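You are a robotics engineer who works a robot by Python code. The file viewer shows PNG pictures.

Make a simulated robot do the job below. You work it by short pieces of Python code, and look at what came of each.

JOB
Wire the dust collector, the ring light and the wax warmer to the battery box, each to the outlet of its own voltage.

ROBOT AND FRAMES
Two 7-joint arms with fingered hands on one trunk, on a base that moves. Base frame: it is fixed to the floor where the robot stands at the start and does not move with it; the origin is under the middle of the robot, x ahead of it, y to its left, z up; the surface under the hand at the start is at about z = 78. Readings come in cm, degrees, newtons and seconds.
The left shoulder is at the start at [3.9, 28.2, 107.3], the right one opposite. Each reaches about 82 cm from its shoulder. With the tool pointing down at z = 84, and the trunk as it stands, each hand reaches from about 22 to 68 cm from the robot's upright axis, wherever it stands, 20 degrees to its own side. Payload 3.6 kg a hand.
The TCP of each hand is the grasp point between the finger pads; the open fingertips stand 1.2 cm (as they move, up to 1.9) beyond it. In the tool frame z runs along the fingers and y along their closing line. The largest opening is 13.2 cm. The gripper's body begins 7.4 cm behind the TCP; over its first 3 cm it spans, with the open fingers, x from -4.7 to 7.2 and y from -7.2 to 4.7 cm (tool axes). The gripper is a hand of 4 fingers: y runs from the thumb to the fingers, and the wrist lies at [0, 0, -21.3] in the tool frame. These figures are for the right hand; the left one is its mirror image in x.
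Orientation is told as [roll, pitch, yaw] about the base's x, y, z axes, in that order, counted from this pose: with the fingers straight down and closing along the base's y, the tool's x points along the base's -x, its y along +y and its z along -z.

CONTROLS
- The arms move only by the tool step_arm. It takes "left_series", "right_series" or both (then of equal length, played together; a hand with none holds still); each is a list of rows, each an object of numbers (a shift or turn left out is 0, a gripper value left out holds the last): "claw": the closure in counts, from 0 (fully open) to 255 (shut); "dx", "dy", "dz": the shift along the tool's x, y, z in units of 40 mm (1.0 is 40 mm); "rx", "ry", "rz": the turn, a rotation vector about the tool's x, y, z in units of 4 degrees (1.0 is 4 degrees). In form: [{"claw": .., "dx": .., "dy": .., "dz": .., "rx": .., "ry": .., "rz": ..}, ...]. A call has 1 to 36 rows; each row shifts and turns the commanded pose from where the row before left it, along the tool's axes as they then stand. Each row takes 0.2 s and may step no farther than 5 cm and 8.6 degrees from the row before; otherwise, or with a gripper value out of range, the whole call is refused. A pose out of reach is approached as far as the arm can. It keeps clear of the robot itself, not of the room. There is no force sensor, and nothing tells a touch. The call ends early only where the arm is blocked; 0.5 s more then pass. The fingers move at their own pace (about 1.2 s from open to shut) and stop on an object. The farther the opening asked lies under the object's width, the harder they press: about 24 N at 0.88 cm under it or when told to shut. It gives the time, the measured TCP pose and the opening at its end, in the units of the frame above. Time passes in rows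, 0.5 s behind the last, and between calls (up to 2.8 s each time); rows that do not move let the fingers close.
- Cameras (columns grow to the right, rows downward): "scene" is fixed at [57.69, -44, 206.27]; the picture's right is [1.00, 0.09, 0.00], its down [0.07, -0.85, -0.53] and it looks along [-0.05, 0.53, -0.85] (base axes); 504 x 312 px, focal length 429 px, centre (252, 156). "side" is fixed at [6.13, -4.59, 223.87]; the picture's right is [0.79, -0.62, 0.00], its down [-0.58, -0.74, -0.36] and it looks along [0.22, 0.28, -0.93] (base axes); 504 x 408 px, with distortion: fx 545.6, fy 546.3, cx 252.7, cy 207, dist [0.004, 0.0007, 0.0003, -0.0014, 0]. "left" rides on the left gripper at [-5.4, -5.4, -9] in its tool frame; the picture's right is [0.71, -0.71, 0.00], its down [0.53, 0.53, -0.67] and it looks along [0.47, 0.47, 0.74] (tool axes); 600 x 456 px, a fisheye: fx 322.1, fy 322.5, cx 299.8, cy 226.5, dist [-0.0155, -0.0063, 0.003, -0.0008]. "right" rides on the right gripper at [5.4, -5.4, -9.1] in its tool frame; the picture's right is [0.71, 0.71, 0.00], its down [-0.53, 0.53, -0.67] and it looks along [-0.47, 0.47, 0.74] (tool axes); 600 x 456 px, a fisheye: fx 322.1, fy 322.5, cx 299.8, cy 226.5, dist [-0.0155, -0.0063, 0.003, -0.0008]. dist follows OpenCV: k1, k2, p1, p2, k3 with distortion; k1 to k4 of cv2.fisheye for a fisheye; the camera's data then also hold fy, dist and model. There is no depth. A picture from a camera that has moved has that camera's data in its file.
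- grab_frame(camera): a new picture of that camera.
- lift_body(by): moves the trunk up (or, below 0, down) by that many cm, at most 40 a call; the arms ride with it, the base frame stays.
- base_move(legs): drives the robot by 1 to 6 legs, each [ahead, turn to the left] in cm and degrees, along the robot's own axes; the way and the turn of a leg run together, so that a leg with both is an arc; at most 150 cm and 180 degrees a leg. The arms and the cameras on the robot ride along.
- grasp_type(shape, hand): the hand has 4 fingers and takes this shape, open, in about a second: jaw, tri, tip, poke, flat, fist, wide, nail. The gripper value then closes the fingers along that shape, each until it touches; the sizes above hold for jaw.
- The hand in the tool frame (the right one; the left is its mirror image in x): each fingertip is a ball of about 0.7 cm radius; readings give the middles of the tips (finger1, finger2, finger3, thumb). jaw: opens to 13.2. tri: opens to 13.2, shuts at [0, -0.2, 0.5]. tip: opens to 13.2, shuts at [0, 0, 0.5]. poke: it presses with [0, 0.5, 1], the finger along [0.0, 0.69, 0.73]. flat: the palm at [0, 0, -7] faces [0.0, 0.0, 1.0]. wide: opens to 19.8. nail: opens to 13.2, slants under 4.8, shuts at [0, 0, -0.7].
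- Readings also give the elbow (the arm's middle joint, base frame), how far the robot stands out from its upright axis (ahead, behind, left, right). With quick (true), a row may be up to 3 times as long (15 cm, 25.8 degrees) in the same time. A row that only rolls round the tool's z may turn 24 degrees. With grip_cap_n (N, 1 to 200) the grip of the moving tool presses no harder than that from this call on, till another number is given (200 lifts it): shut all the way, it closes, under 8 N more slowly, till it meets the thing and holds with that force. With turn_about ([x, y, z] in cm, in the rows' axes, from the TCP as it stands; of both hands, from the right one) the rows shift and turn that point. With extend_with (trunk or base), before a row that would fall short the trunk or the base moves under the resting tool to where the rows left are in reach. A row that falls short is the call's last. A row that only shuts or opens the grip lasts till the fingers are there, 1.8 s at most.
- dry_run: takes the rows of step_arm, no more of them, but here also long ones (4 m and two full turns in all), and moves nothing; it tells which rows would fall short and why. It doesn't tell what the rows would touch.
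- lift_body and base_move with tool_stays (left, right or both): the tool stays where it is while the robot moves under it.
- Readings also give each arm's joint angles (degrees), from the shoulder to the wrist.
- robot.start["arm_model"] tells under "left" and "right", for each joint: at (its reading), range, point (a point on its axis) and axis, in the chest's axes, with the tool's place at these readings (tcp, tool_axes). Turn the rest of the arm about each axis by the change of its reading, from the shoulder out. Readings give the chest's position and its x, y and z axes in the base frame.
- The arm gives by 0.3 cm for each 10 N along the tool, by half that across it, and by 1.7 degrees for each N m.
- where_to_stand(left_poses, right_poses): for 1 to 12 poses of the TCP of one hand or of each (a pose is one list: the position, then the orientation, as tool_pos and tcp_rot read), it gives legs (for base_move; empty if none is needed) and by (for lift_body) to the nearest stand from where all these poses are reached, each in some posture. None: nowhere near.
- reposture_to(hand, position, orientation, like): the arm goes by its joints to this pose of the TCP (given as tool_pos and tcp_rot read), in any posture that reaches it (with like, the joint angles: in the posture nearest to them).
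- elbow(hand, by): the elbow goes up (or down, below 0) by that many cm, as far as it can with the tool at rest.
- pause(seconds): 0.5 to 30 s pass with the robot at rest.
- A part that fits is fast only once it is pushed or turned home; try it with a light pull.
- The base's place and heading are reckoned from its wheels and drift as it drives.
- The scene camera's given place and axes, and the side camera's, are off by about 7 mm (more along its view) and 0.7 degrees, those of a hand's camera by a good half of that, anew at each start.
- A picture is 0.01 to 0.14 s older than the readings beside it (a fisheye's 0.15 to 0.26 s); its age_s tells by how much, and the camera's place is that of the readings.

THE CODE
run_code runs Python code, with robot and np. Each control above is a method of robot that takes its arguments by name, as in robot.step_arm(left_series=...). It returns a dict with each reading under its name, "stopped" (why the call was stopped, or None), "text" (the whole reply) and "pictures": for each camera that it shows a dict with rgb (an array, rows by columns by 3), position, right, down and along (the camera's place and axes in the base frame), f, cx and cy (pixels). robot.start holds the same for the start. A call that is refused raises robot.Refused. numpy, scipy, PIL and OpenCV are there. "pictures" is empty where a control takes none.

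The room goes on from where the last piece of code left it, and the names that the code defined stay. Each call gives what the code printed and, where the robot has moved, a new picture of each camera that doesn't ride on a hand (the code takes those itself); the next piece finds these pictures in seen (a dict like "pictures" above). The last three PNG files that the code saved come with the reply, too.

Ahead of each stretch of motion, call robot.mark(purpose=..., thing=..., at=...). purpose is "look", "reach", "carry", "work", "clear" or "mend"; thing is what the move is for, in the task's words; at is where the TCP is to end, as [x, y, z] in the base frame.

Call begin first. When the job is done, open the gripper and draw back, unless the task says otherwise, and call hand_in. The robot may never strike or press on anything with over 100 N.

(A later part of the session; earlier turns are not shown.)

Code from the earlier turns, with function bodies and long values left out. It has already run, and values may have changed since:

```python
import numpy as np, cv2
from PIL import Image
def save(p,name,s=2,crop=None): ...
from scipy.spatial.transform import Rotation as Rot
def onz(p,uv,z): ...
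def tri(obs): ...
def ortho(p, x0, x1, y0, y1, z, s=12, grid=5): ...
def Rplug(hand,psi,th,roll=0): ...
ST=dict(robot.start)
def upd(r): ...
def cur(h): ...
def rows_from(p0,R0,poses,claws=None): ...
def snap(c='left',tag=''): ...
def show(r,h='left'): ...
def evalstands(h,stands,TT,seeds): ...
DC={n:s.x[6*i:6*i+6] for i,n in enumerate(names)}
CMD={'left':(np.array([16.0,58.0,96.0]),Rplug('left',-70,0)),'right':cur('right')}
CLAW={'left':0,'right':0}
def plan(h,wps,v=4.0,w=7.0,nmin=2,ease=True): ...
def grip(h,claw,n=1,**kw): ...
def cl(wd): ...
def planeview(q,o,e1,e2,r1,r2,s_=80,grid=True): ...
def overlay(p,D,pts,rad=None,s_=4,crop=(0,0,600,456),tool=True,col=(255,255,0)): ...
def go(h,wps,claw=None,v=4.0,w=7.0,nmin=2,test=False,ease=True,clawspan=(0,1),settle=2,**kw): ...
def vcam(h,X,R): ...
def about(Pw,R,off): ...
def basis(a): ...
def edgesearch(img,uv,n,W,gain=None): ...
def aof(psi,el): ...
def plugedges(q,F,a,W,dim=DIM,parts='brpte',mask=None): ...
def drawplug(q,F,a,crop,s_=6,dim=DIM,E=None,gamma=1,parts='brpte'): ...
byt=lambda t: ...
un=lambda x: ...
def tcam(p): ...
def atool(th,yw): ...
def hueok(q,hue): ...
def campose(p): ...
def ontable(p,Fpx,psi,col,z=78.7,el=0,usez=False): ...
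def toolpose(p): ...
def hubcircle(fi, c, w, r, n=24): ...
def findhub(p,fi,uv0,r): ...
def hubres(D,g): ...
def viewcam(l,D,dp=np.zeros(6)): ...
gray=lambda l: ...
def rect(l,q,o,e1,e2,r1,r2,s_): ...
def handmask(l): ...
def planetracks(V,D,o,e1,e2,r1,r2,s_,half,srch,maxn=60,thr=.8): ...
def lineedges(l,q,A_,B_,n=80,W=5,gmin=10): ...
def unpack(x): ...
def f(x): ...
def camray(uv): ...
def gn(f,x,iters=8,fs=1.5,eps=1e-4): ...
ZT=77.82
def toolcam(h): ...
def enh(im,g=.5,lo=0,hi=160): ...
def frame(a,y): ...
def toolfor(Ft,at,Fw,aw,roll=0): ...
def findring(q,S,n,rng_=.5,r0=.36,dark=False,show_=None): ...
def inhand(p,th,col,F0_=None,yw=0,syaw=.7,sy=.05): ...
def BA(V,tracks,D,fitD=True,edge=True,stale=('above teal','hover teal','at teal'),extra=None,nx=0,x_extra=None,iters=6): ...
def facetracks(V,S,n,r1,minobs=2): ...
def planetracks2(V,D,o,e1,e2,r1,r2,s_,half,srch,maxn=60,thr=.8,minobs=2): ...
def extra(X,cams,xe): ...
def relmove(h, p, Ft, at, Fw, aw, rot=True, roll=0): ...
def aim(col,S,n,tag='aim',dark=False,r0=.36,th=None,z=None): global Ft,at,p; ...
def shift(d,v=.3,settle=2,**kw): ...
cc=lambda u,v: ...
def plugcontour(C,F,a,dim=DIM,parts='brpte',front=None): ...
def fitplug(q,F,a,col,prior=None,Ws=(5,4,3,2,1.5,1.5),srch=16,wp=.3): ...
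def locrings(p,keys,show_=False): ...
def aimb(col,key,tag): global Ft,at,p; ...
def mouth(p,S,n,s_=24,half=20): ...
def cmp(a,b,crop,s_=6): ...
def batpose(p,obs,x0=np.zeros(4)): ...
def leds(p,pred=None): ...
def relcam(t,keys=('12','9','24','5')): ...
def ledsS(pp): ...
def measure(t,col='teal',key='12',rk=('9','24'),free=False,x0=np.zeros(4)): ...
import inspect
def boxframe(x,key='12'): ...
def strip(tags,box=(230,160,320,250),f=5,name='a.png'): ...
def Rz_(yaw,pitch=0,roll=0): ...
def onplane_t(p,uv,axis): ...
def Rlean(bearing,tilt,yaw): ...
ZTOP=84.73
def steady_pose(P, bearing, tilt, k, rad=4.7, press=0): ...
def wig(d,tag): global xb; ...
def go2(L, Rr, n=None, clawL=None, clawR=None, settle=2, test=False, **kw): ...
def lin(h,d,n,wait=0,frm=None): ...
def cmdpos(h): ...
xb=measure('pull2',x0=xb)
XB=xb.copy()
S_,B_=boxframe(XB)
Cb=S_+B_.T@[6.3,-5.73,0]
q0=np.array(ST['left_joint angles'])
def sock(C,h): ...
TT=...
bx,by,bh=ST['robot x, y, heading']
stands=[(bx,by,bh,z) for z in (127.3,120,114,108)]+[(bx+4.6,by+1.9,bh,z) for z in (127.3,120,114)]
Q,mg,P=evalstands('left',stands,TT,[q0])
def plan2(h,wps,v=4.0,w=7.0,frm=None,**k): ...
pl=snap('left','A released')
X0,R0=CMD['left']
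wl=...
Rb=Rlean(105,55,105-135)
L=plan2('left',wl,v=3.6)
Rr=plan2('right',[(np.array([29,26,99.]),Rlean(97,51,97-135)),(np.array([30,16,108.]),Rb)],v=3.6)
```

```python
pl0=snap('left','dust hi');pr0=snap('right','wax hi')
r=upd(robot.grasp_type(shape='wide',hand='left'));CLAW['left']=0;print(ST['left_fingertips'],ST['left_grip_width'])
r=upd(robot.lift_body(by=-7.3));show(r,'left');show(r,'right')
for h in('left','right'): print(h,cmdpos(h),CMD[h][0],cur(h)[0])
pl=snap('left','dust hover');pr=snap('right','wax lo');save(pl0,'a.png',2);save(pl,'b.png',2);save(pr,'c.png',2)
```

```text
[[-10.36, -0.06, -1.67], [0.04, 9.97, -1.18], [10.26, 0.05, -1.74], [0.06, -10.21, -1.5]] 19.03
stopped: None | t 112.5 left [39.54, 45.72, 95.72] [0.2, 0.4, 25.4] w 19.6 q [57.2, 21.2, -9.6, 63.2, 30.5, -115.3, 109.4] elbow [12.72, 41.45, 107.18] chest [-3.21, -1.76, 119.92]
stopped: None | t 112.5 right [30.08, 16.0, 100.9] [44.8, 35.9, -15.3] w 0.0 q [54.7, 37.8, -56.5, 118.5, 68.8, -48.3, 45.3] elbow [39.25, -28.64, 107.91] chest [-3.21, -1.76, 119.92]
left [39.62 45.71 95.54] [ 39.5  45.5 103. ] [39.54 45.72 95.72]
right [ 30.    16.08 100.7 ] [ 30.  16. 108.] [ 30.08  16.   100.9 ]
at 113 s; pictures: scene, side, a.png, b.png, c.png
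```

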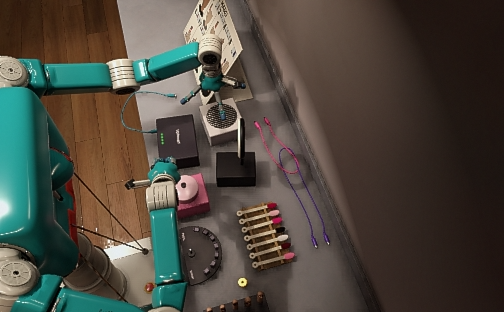

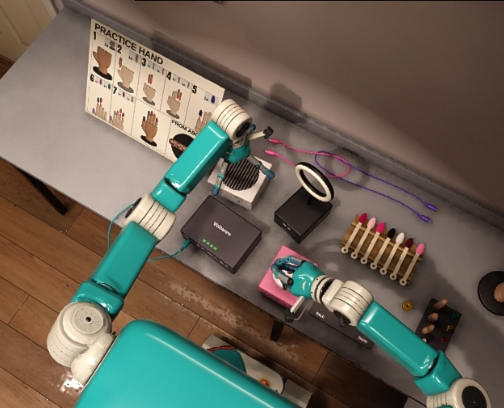

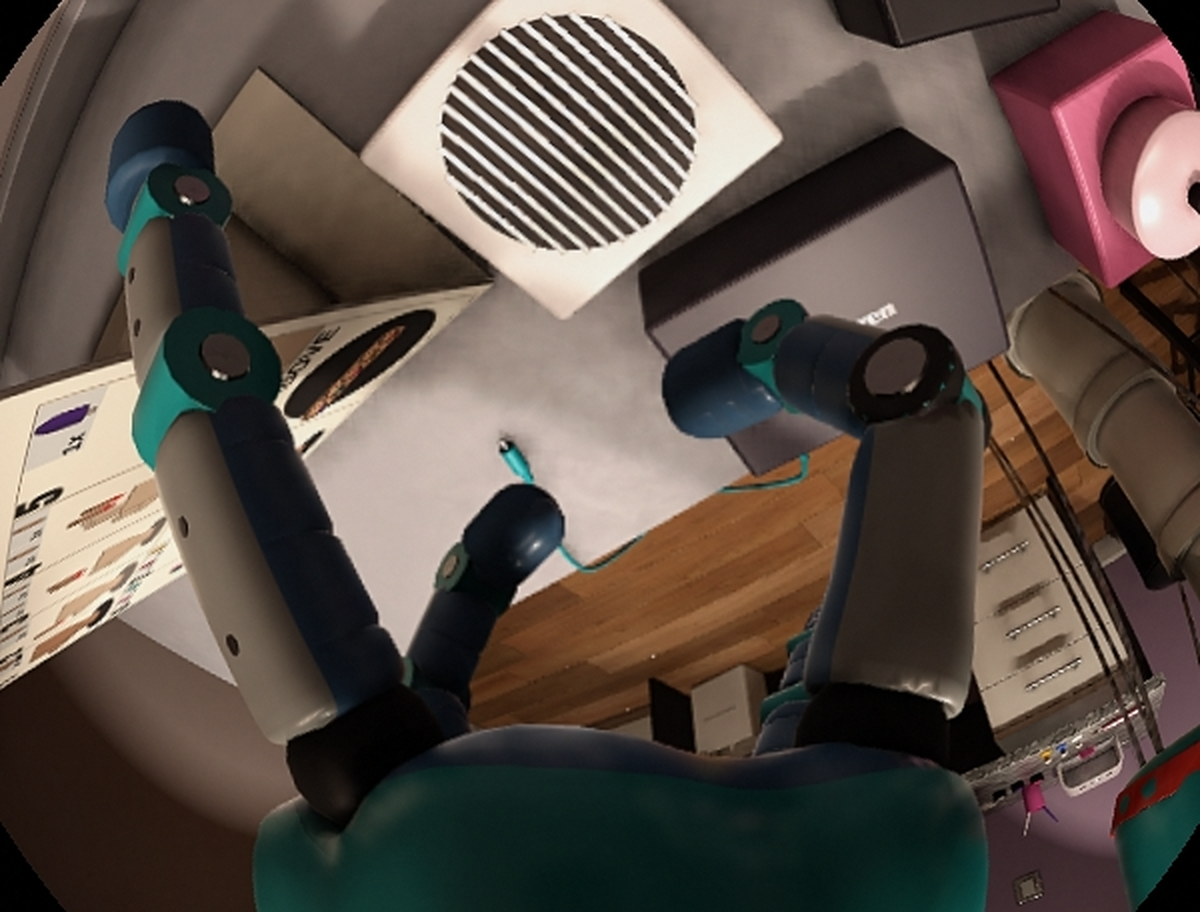

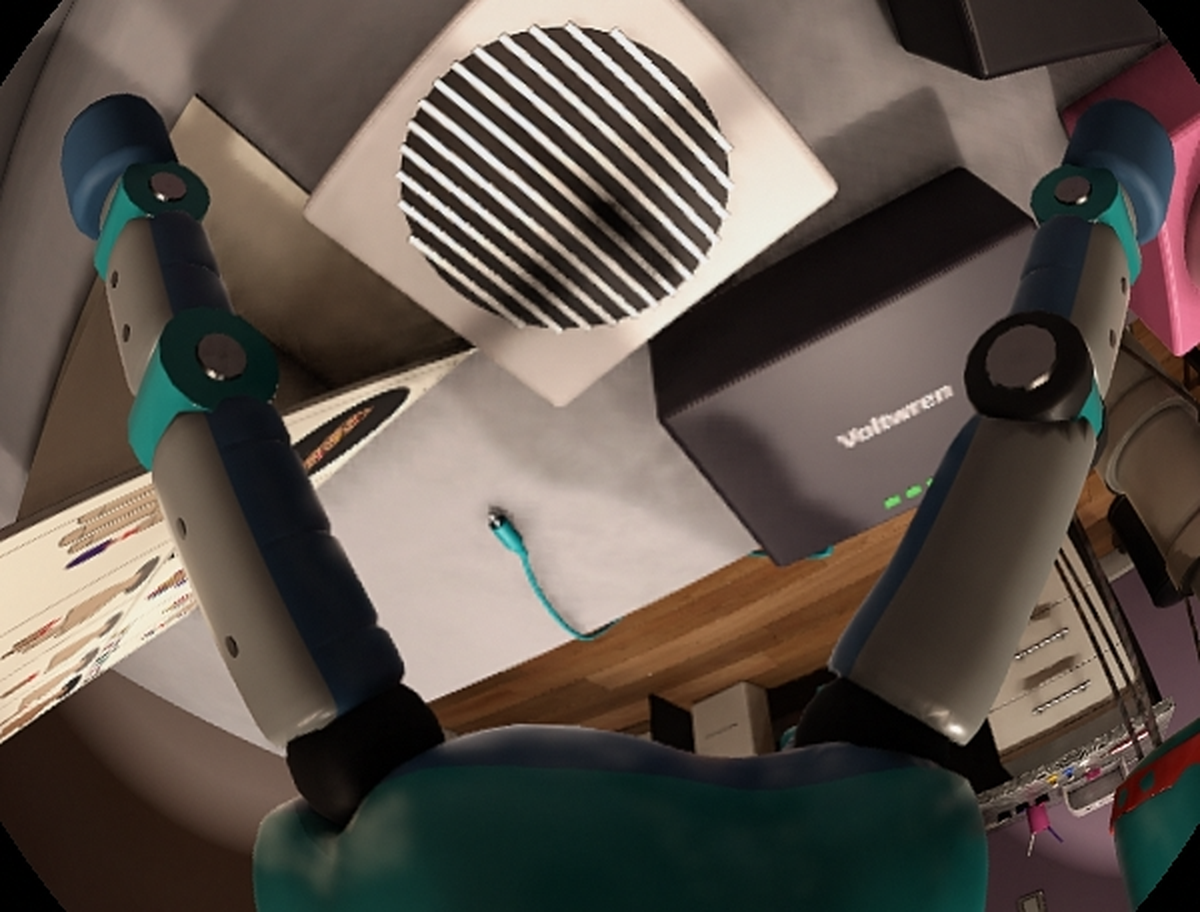

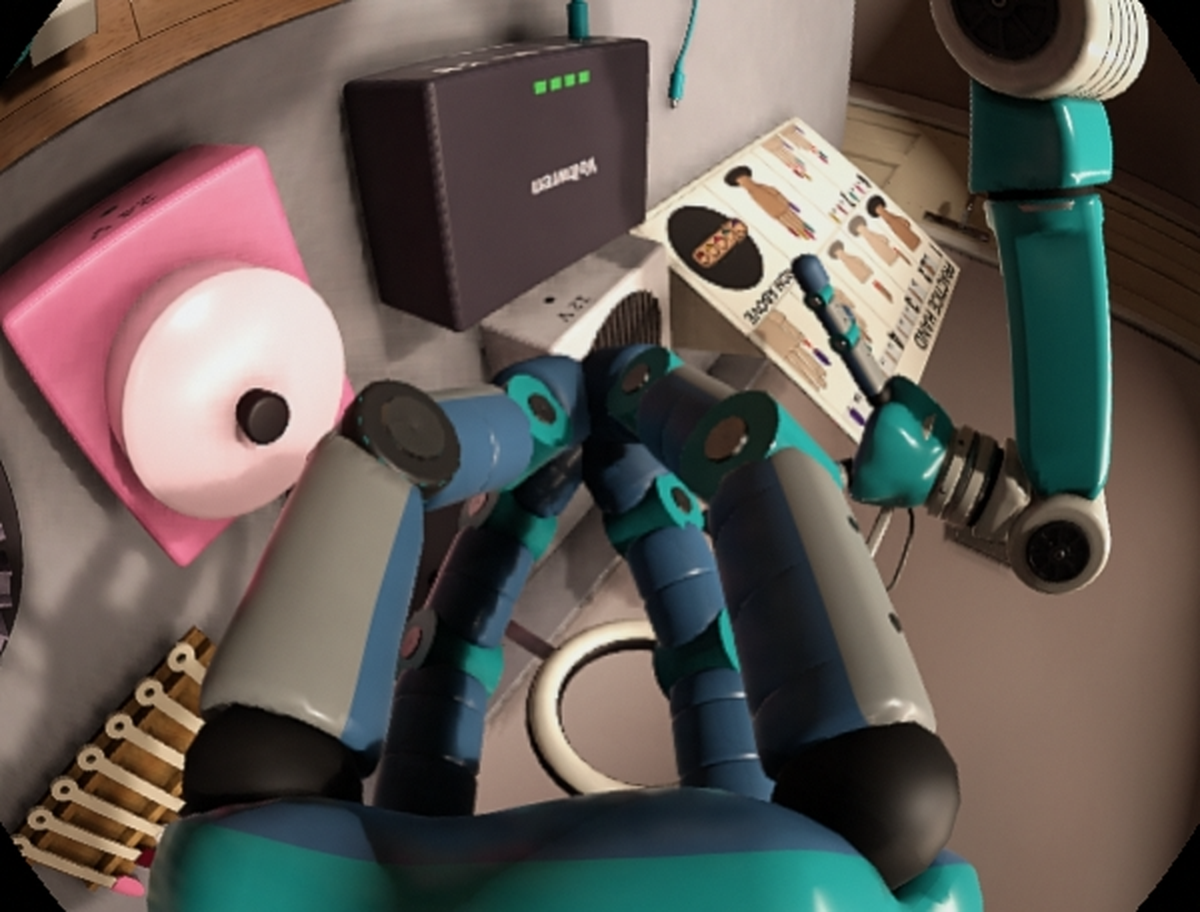

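```python
for h in('left','right'): CMD[h]=(cmdpos(h),CMD[h][1])
qa=viewcam(pl0,DC['left']);qb=viewcam(pl,DC['left'])
pts={'BL':((360,157),(303,213)),'FL':((563,319),(557,408)),'FR':((784,137),(839,187)),'batBLtop':((644,330),(659,420)),'batBRbot':((901,127),(961,166)),'stand back':((259,68),(195,96)),'ringFLtop':((899,47),(985,78))}
for k,(a,b) in pts.items():
    a=np.array(a)/2-.25;b=np.array(b)/2-.25;z=ZT if k in('batBRbot','stand back') else ZTOP
    print(k,onz(qa,a,z),onz(qb,b,z),tri([(qa,a),(qb,b)]) if True else '')
print('stand front',onz(qa,np.array([494,283])/2,ZT))
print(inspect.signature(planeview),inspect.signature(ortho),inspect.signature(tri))
qr=viewcam(pr,DC['right'])
n_=aof(20.5,0);l_=aof(110.5,0)
im=planeview(qr,np.array([27.9,13,81.3]),-l_,np.array([0,0,-1.]),(-7,7),(-5,5),60,grid=False);Image.fromarray(enh(im,.8,0,200)).save('a.png')
save(pr0,'b.png',2)
```

```text
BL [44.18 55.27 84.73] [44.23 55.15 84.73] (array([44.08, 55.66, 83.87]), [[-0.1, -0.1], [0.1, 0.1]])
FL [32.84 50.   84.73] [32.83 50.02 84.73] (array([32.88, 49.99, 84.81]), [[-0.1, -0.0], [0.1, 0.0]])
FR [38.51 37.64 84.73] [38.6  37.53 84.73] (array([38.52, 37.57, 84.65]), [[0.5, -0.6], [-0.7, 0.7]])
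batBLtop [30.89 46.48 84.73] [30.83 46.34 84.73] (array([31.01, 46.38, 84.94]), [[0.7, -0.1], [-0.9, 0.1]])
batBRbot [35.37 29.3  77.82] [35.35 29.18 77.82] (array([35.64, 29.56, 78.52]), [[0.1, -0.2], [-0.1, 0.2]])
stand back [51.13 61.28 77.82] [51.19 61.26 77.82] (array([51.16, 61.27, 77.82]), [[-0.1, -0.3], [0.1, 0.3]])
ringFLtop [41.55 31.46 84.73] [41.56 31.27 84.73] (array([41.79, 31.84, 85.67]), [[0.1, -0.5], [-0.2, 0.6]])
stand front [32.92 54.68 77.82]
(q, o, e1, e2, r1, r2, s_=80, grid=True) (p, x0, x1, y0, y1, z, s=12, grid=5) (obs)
at 113 s; pictures: scene, side, a.png, b.png
```

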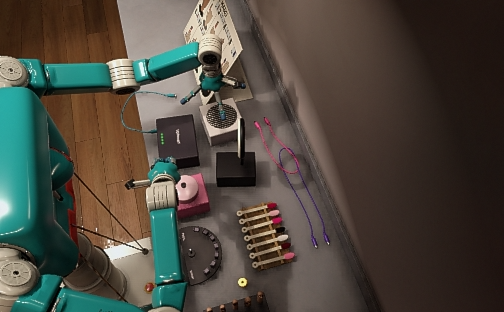

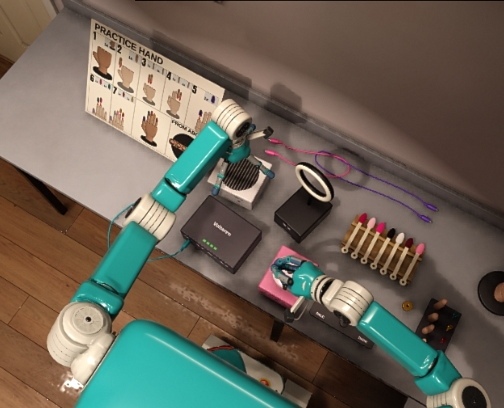

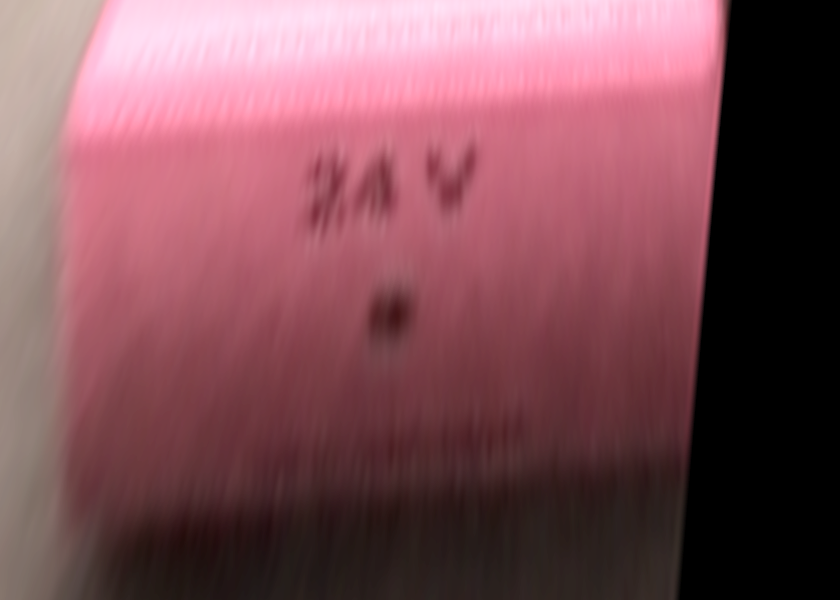

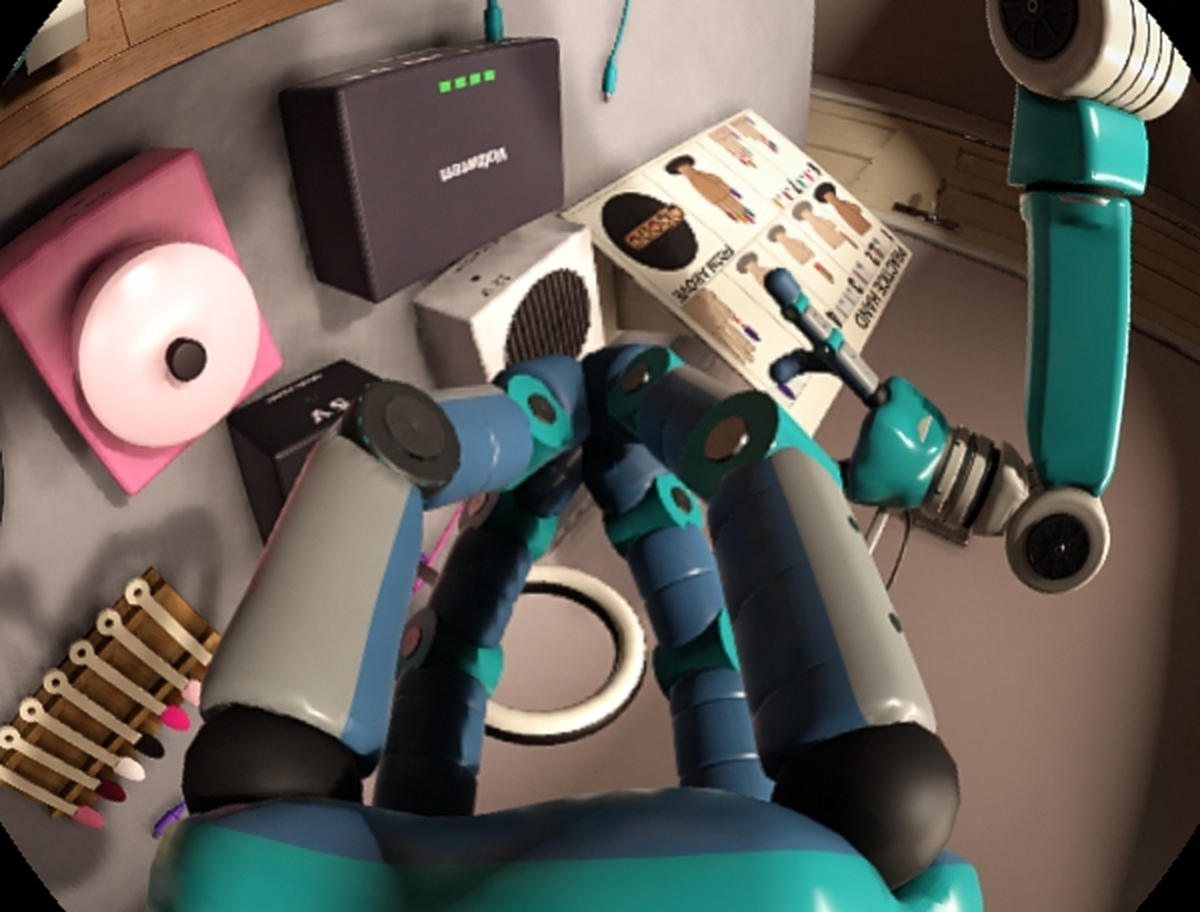

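```python
Cd=np.array([41.38,46.38,0]);HD=24.6;Rg=Rplug('left',HD,0)
wl=[(Cd+[-.2,-.05,89],Rg),(Cd+[0,0,83.4],Rg)]
go('left',wl,test=True)
go('left',wl,claw=46,v=2.5,clawspan=(0,.45),settle=3)
pl=snap('left','dust around');save(pl,'a.png',2);pr=snap('right','dust around r');save(pr,'b.png',3,(220,80,480,260))
```

```text
7 every row is in reach
left fingertips at the last pose, as now bent (base frame): [[50.5, 50.6, 84.9], [36.9, 55.8, 85.3], [31.8, 42.0, 85.2], [45.7, 36.8, 85.2]]
stopped: None | t 114.8 left [41.25, 46.35, 84.04] [0.2, 2.3, 24.7] w 16.52 q [58.3, 16.3, -12.1, 38.1, 27.1, -94.6, 101.9] elbow [14.17, 38.92, 107.09] chest [-3.19, -1.85, 120.03]
["left joints allow a turn about the tool's z of: [280.0, -80.0]"]
  lag [-0.13 -0.03  0.64] [-0.78  2.17  0.1 ] tips [[-8.9, 0.03, -0.66], [0.01, 8.95, -0.52], [9.24, 0.05, -0.81], [0.03, -9.01, -0.49]]
at 115 s; pictures: scene, side, a.png, b.png
```

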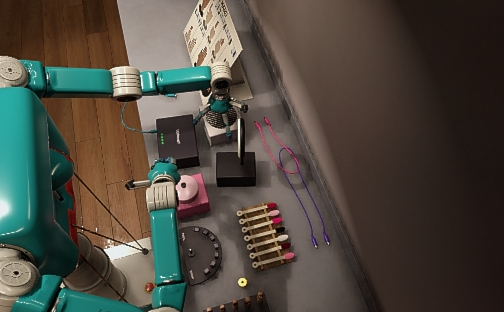

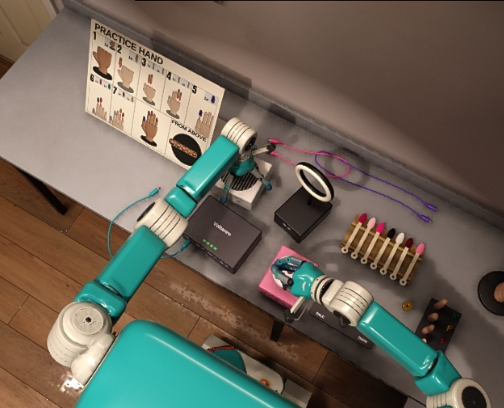

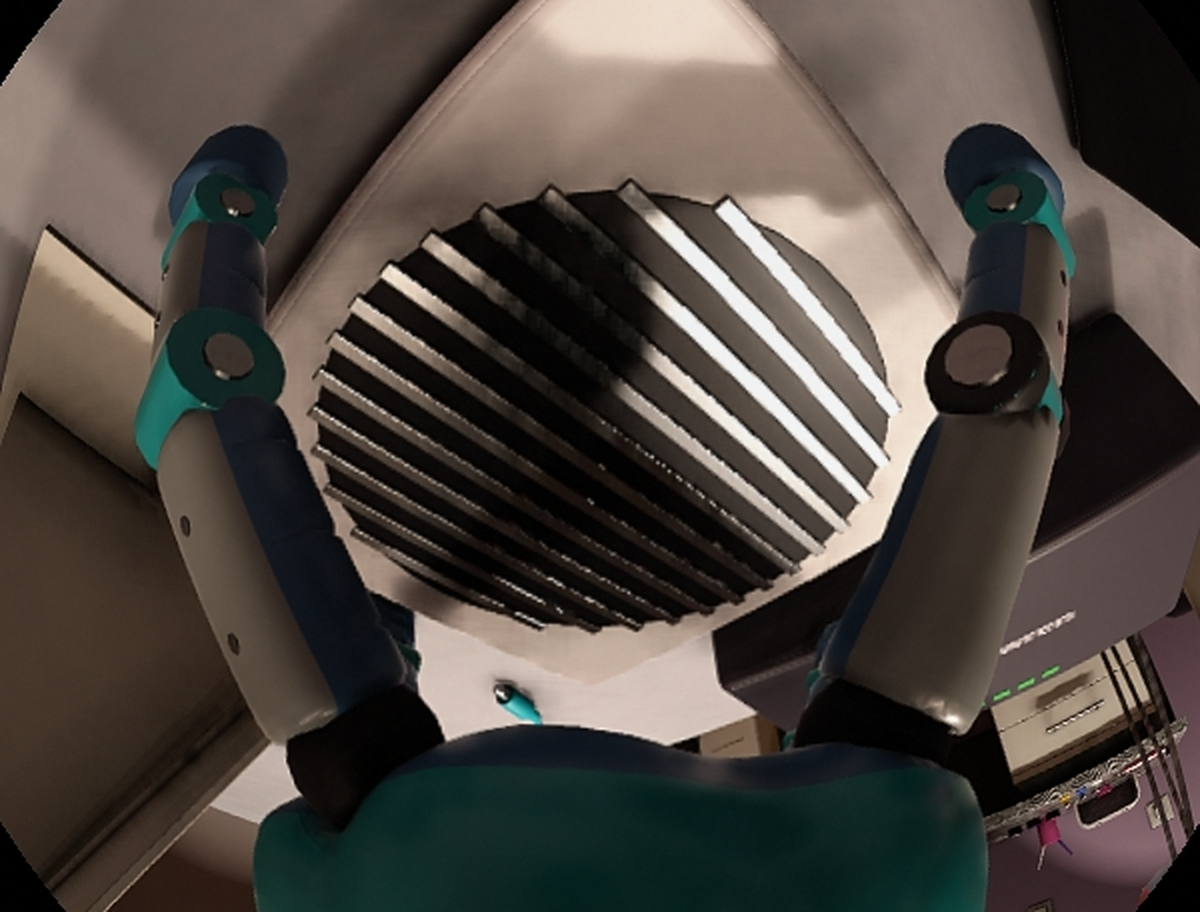

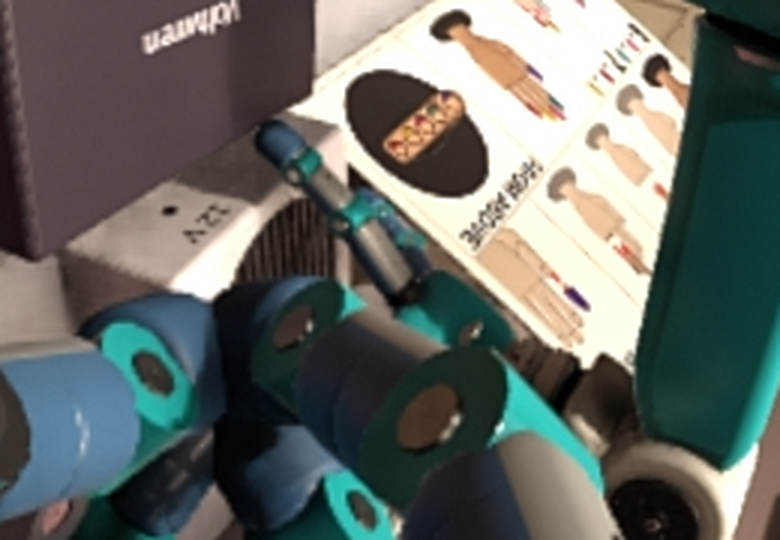

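```python
go('left',[(Cd+[.15,.05,83.3],Rg)],claw=66,nmin=2,settle=2,grip_cap_n=200)
if abs(cur('left')[0][2]-83.3)<.35:
    grip('left',255)
pl=snap('left','dust gripped');save(pl,'a.png',2)
```

```text
stopped: None | t 117.0 left [41.25, 46.28, 84.01] [0.2, 2.1, 24.9] w 14.98 q [58.7, 16.2, -12.1, 37.1, 27.0, -93.8, 101.7] elbow [14.0, 38.73, 107.24] chest [-2.97, -1.78, 119.99]
["left joints allow a turn about the tool's z of: [280.0, -80.0]"]
  lag [-0.28 -0.15  0.71] [-0.7   1.99  0.3 ] tips [[-7.47, -0.08, 0.3], [-0.01, 7.76, 0.15], [9.39, 0.01, -0.9], [-0.04, -7.78, 0.2]]
at 117 s; pictures: scene, side, a.png
```

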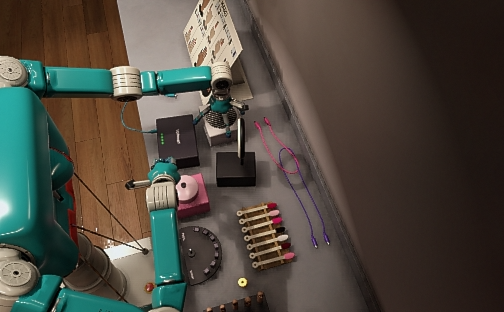

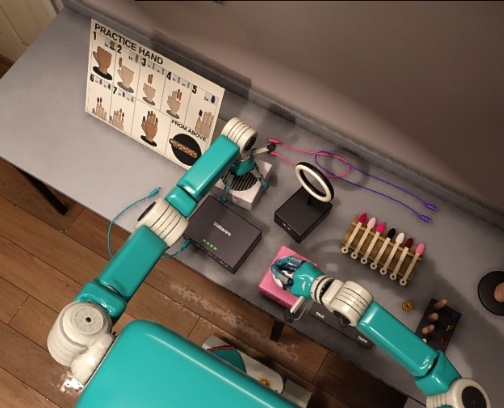

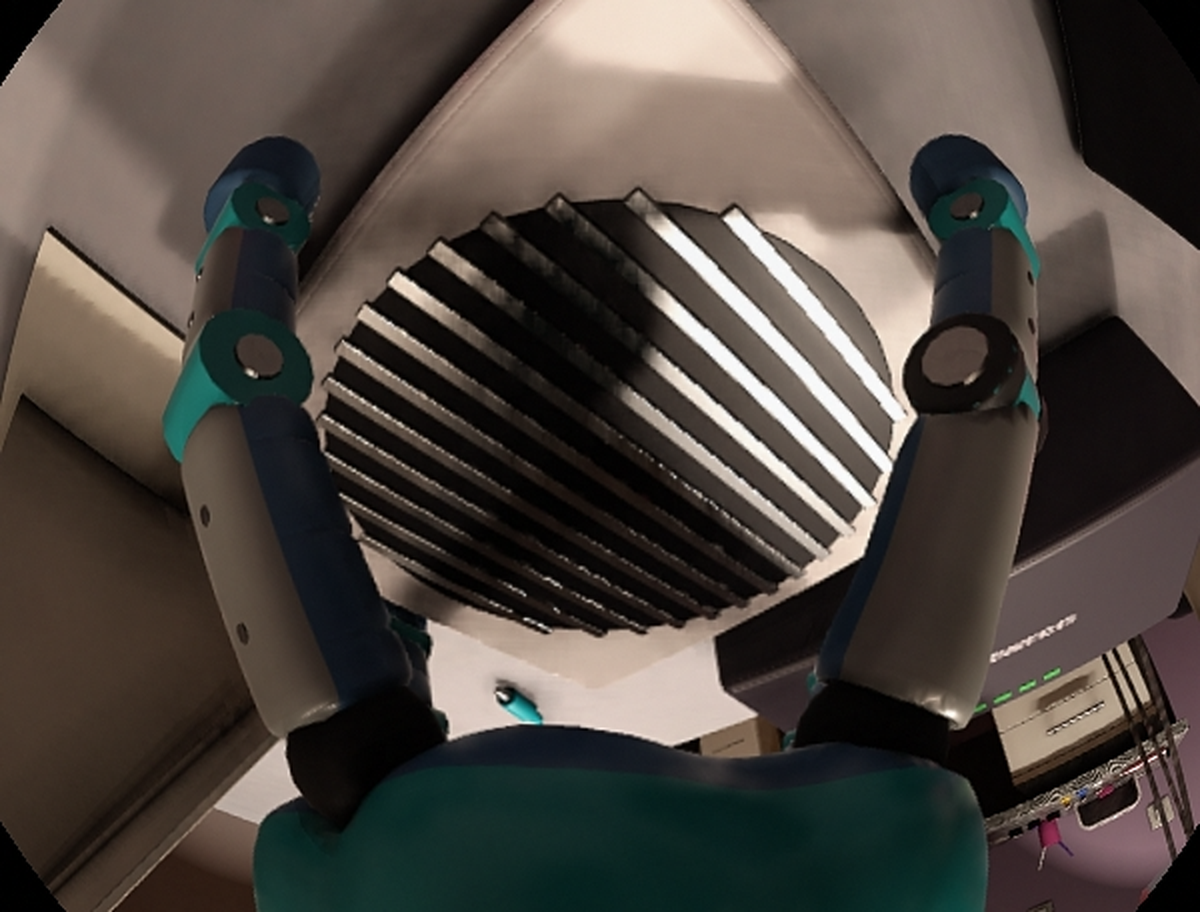

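```python
robot.mark(purpose='mend',thing='dust collector (finger caught on the battery edge)',at=[41.4,46.4,84.8])
go('left',[(Cd+[.3,.15,84.9],Rg)],claw=64,v=.8,nmin=2,settle=3)
```

```text
stopped: None | t 118.8 left [41.61, 46.51, 84.98] [0.0, 0.3, 24.9] w 14.32 q [57.1, 16.8, -11.8, 42.3, 26.8, -95.6, 103.0] elbow [13.77, 39.19, 106.38] chest [-2.94, -1.73, 119.98]
["left joints allow a turn about the tool's z of: [280.0, -80.0]"]
  lag [-0.07 -0.02  0.08] [-0.13  0.27  0.3 ] tips [[-7.25, 0.0, 0.52], [0.06, 7.66, 0.29], [8.05, -0.02, 0.01], [-0.05, -7.69, 0.16]]
at 119 s; pictures: scene, side
```

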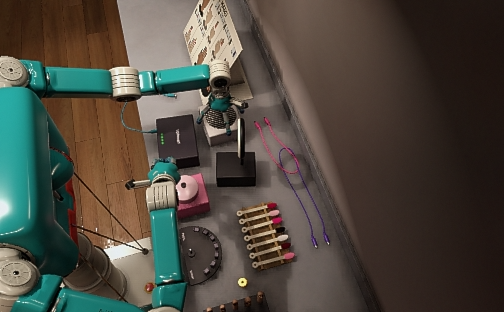

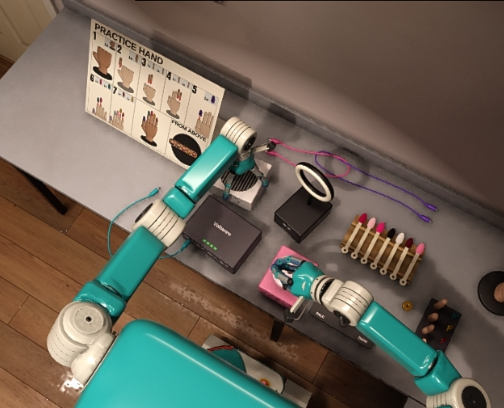

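```python
robot.mark(purpose='reach',thing='dust collector',at=[41.4,46.4,83.6])
go('left',[(Cd+[.12,.05,83.6],Rg)],claw=57,v=.8,nmin=2,clawspan=(0,.3),settle=2)
if abs(cur('left')[0][2]-83.6)<.35:
    grip('left',255)
pl=snap('left','dust gripped');save(pl,'a.png',2)
```

```text
stopped: None | t 120.0 left [41.3, 46.46, 83.68] [0.0, 0.3, 24.9] w 15.33 q [56.4, 16.4, -12.0, 41.3, 26.5, -93.8, 102.6] elbow [13.36, 38.96, 105.89] chest [-2.94, -1.73, 119.98]
["left joints allow a turn about the tool's z of: [280.0, -80.0]"]
  lag [-0.2   0.03  0.08] [-0.13  0.27  0.3 ] tips [[-8.3, -0.04, -0.11], [0.0, 8.28, -0.13], [8.39, 0.02, -0.15], [-0.04, -8.33, -0.08]]
stopped: None | t 121.3 left [41.31, 46.42, 83.81] [0.0, 0.3, 24.9] w 13.62 q [56.5, 16.4, -12.0, 41.3, 26.5, -93.9, 102.6] elbow [13.74, 38.86, 106.32] chest [-2.98, -1.76, 119.99]
["left joints allow a turn about the tool's z of: [280.0, -80.0]"]
[[-6.86, 0.03, 0.52], [-0.03, 7.5, 0.33], [7.21, 0.01, 0.48], [-0.01, -7.52, 0.28]]
at 121 s; pictures: scene, side, a.png
```

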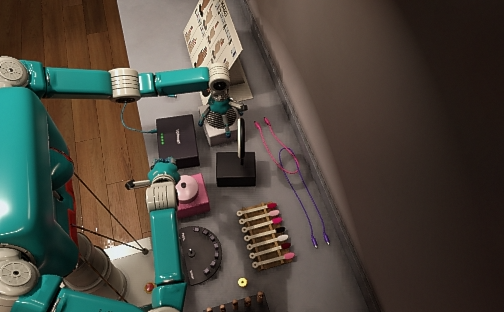

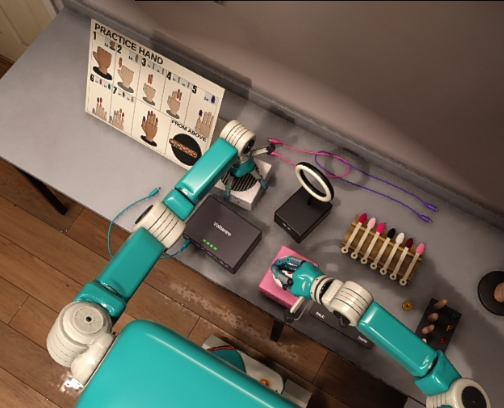

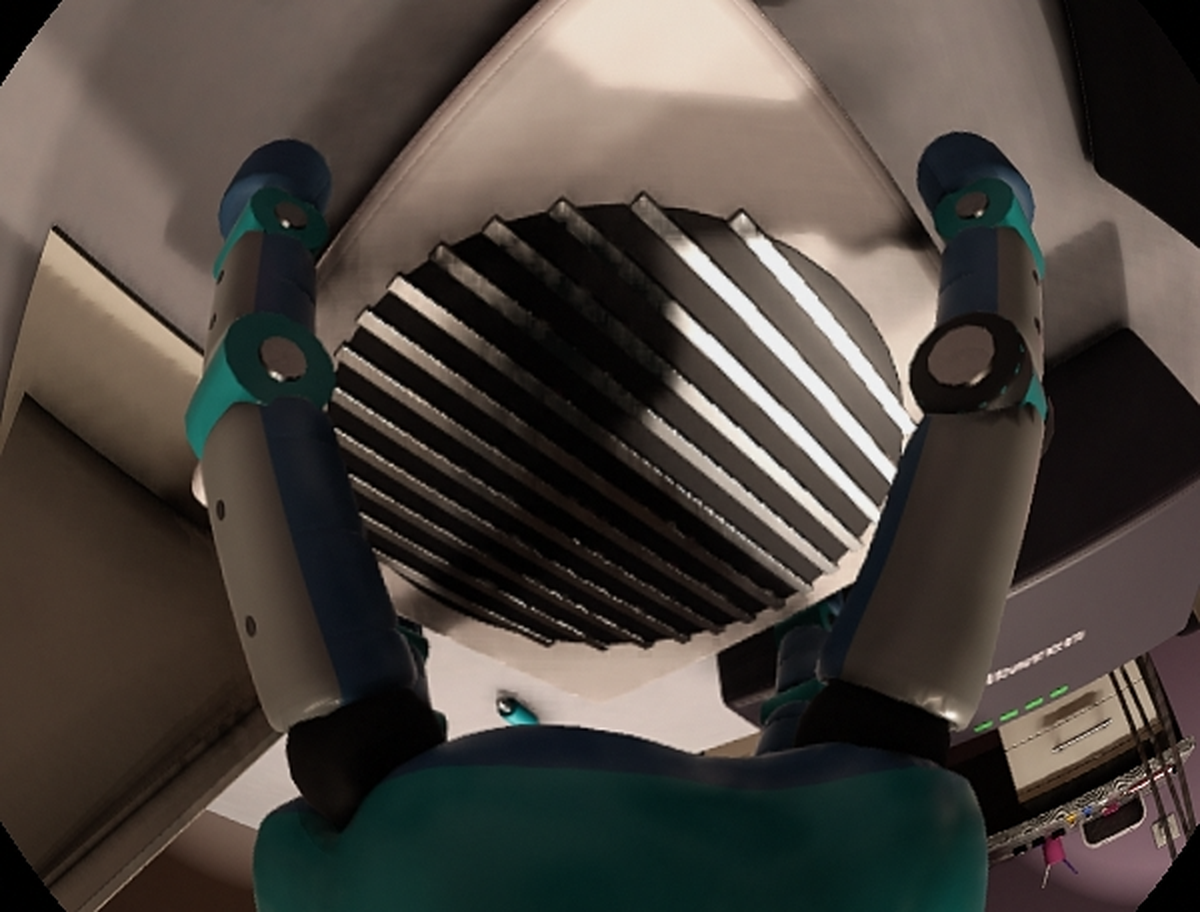

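```python
robot.mark(purpose='carry',thing='dust collector (onto the battery box, to reach its socket)',at=[float(Cb[0]),float(Cb[1]),90.7])
go('left',[(CMD['left'][0]+[0,0,2.4],Rg)],v=.8,settle=3)
pl2=snap('left','dust lifted');Image.fromarray(np.hstack([pl['rgb'],pl2['rgb']])).resize((1800,684)).save('a.png');print(ST['chest axes'])
```

```text
stopped: None | t 123.4 left [41.39, 46.5, 86.01] [0.0, 0.4, 24.9] w 12.59 q [56.9, 17.2, -11.4, 44.9, 26.7, -97.8, 103.5] elbow [13.52, 39.24, 106.41] chest [-3.06, -1.85, 120.03]
["left joints allow a turn about the tool's z of: [280.0, -80.0]"]
  lag [-0.11  0.07  0.01] [-0.17  0.36  0.3 ] tips [[-6.83, -0.02, 0.53], [-0.04, 7.29, 0.25], [7.0, -0.01, 0.49], [0.0, -7.58, 0.22]]
[[0.9239, 0.3823, -0.0161], [-0.3823, 0.924, -0.0003], [0.0147, 0.0064, 0.9999]]
at 123 s; pictures: scene, side, a.png
```

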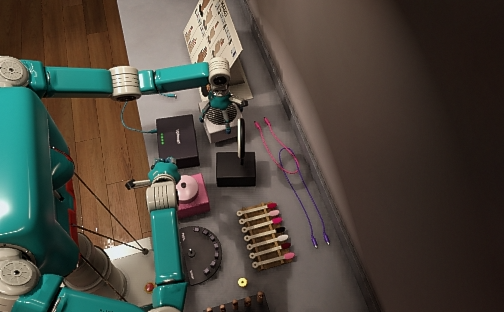

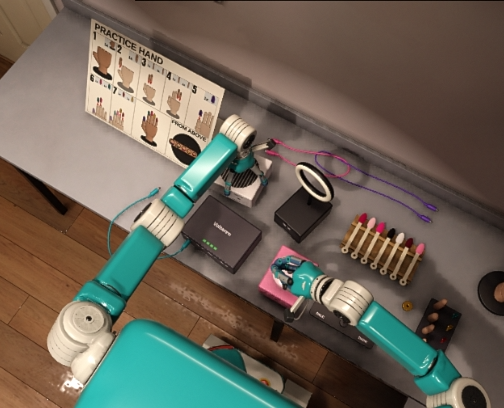

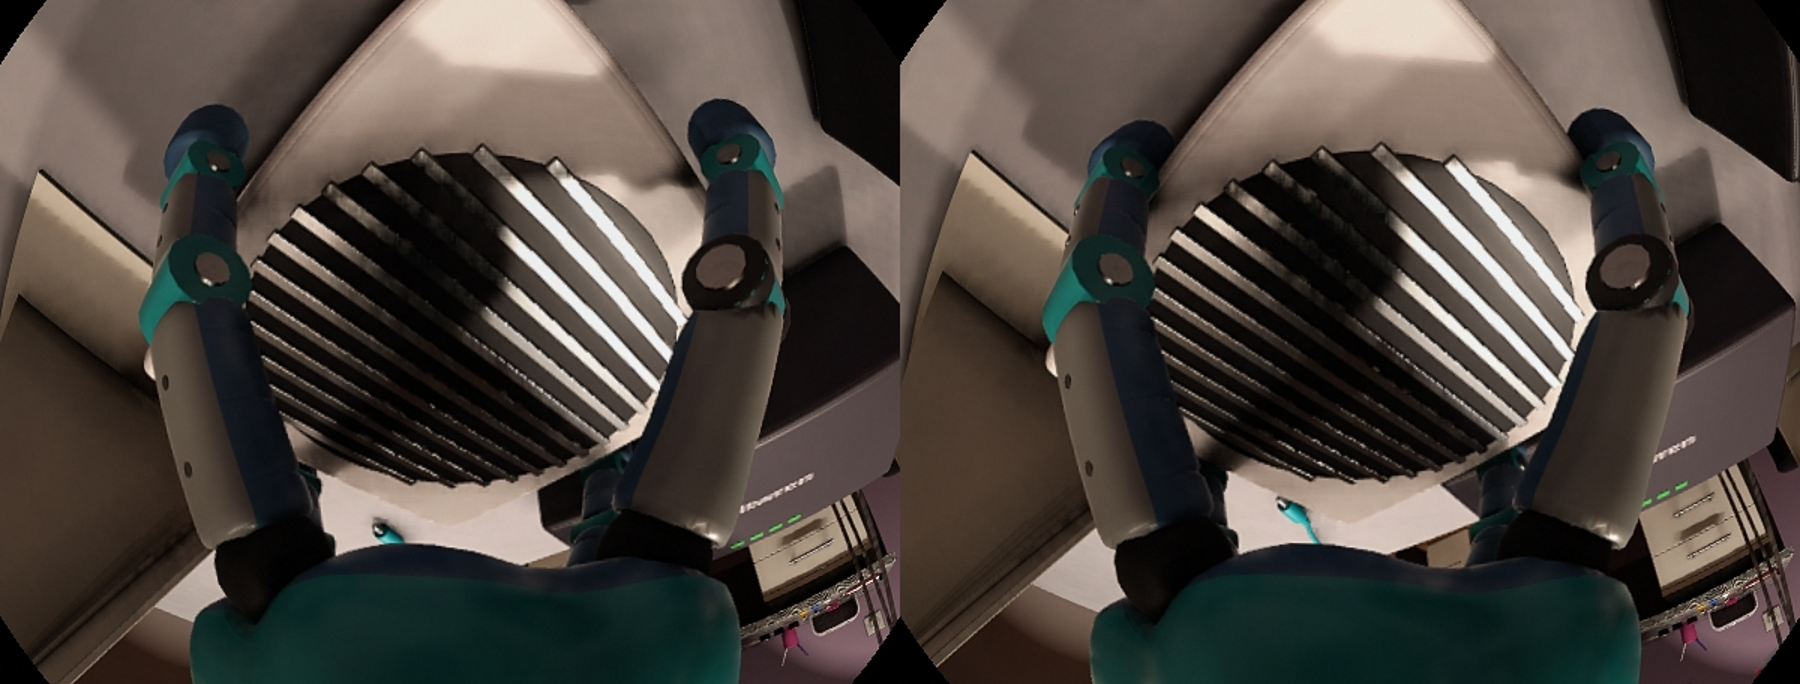

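```python
HS=-45;Rk=Rplug('left',HS,0);Ck=np.array([Cb[0],Cb[1],0])
wl=[(Cd+[0,0,91.5],Rg),(np.array([36,42,92.4]),Rplug('left',5,0)),(Ck+[0,0,92.2],Rk),(Ck+[0,0,90.6],Rk)]
go('left',wl,v=2.5,w=6,test=True)
```

```text
18 every row is in reach
left fingertips at the last pose, as now bent (base frame): [[31.9, 31.5, 90.1], [32.2, 41.4, 90.4], [22.1, 41.2, 90.2], [21.7, 30.9, 90.5]]
at 123 s; pictures: scene, side
```

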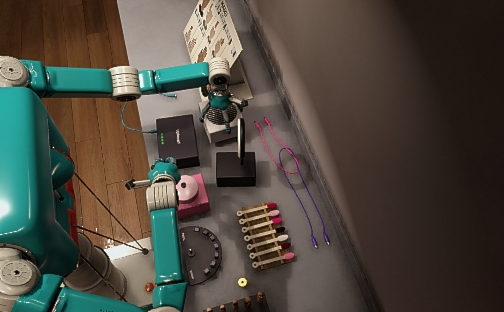

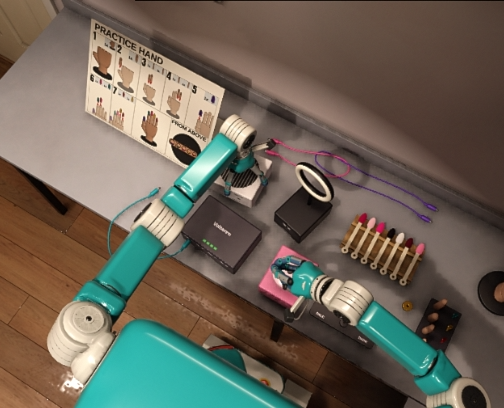

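```python
ps=plan2('left',wl[:3],v=2.8,w=6.5);ps+=plan2('left',[(Ck+[0,0,90.45],Rk)],v=.6,frm=ps[-1])
def run(h,ps,claw=None,settle=2,**kw):
    rows=rows_from(CMD[h][0],CMD[h][1],[(np.array(a,float),b) for a,b in ps])
    if claw is not None:
        for r,c in zip(rows,claw): r['claw']=float(c)
        CLAW[h]=float(claw[min(len(claw),len(rows))-1])
    rows+=[{'dx':0.0}]*settle
    r=robot.step_arm(**{h+'_series':rows},**kw);upd(r);CMD[h]=(np.array(ps[-1][0],float),ps[-1][1]);show(r,h)
    m=cur(h);print('  lag',m[0]-CMD[h][0],Rot.from_matrix(m[1]@CMD[h][1].T).as_rotvec(degrees=True),'tips',ST[h+'_fingertips']);return r
run('left',ps,settle=2)
pl=snap('left','dust on bat');pr=snap('right','dust on bat r');save(pl,'a.png',1.5);save(pr,'b.png',2)
```

```text
stopped: None | t 127.9 left [27.19, 36.24, 90.86] [0.0, 0.4, -44.9] w 12.58 q [48.7, 48.2, -47.4, 107.5, 68.3, -100.0, 81.7] elbow [2.58, 50.85, 108.45] chest [-3.17, -1.9, 119.98]
["left joints allow a turn about the tool's z of: [260.0, -100.0]"]
  lag [ 0.1  -0.1   0.41] [0.28 0.28 0.1 ] tips [[-6.83, -0.02, 0.53], [-0.04, 7.29, 0.25], [6.93, 0.03, 0.47], [0.04, -7.64, 0.31]]
at 128 s; pictures: scene, side, a.png, b.png
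```

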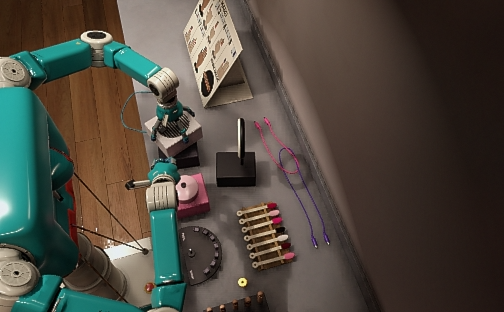

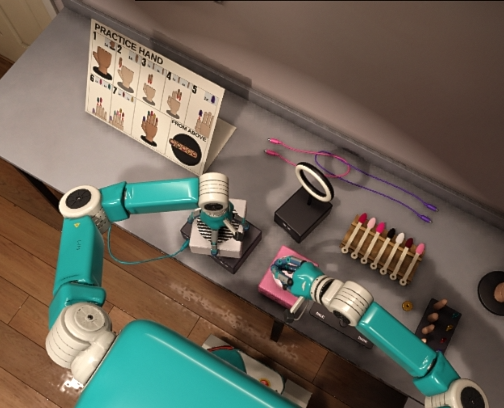

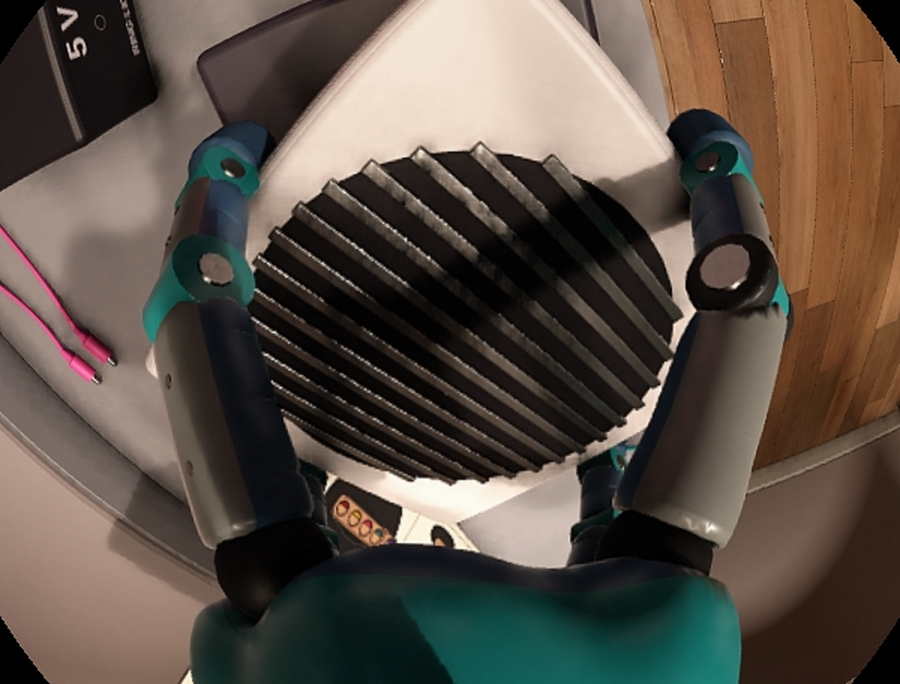

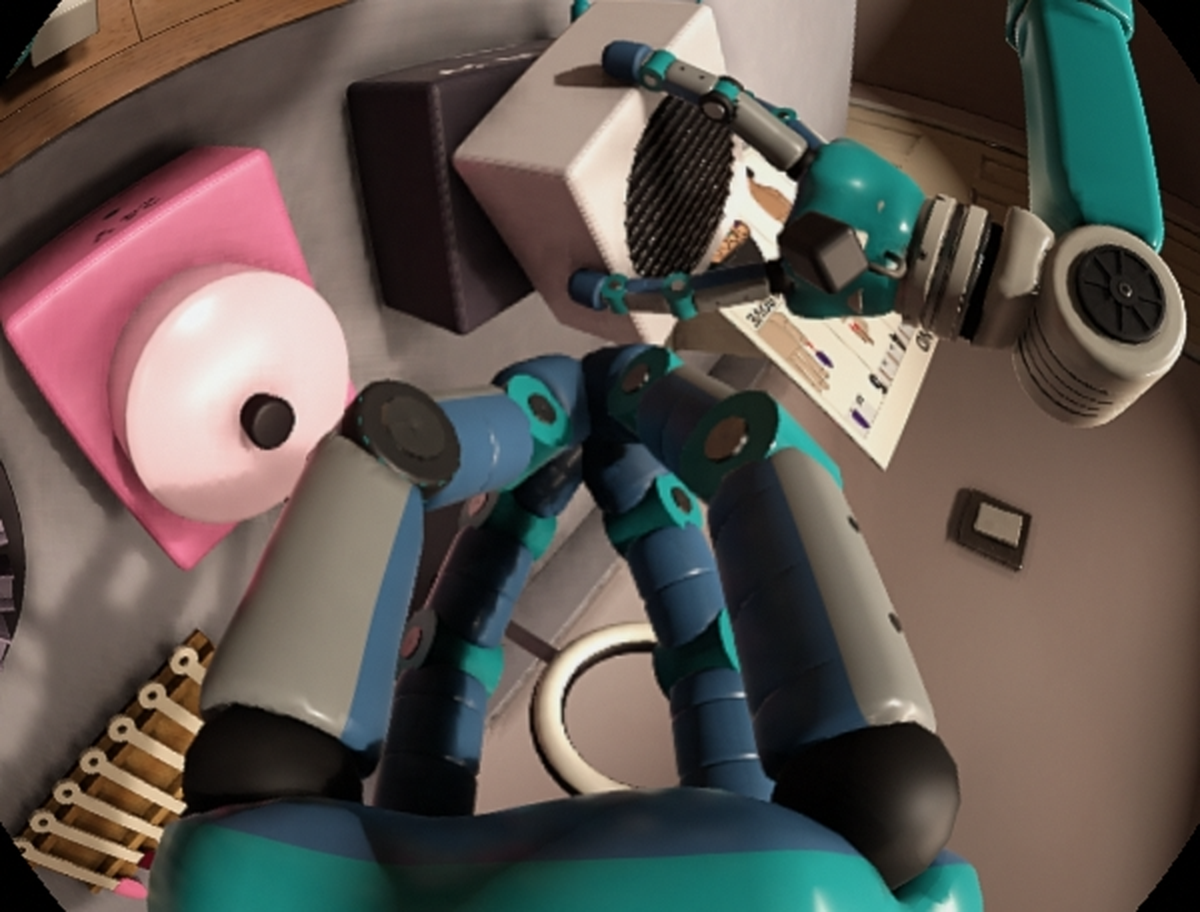

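```python
q=viewcam(pl,DC['left'])
im=planeview(q,np.array([42.2,26.5,81.3]),-aof(97,0),np.array([0,0,-1.]),(-6,6),(-4.5,4.5),60,grid=False);Image.fromarray(enh(im,.7,0,200)).save('a.png')
for nm,u in (('pink near tip',(116,364)),('pink far tip',(100,381))): print(nm,onz(q,np.array(u)/1.5,ZT+.6))
print('ring socket',onz(q,np.array([100,21])/1.5,81.31),'FL top',onz(q,np.array([81,145])/1.5,ZTOP),'FL bot',onz(q,np.array([157,100])/1.5,ZT))
for t,u in (('dust hover',((492,511),(522,548))),('dust hi',((503,440),(526,476)))):
    qq=viewcam(byt(t),DC['left']);a,b=[onz(qq,np.array(x)/2,ZT+.6) for x in u];print(t,a,b,np.degrees(np.arctan2(*(a-b)[1::-1])))
qq=viewcam(byt('dust hover'),DC['left']);save(ortho(qq,5,30,45,70,ZT+.5,s=30),'b.png',1)
ims=[]
for t in ('nail low2','nail closed','nail lifted','at A','A 8N','A 18N'):
    ims.append(cv2.resize(enh(byt(t)['rgb'][150:290,220:360],.7,0,220),None,fx=3.2,fy=3.2,interpolation=cv2.INTER_CUBIC))
Image.fromarray(np.vstack([np.hstack(ims[:3]),np.hstack(ims[3:])])).save('c.png')
```

```text
pink near tip [53.09 50.04 78.42]
pink far tip [56.24 52.1  78.42]
ring socket [42.15 26.58 81.31] FL top [41.83 31.44 84.73] FL bot [42.1  31.65 77.82]
dust hover [22.18 59.05 78.42] [18.27 58.8  78.42] 3.5850623623248685
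dust hi [21.88 59.14 78.42] [18.11 59.06 78.42] 1.2043460730274476
at 128 s; pictures: a.png, b.png, c.png
```

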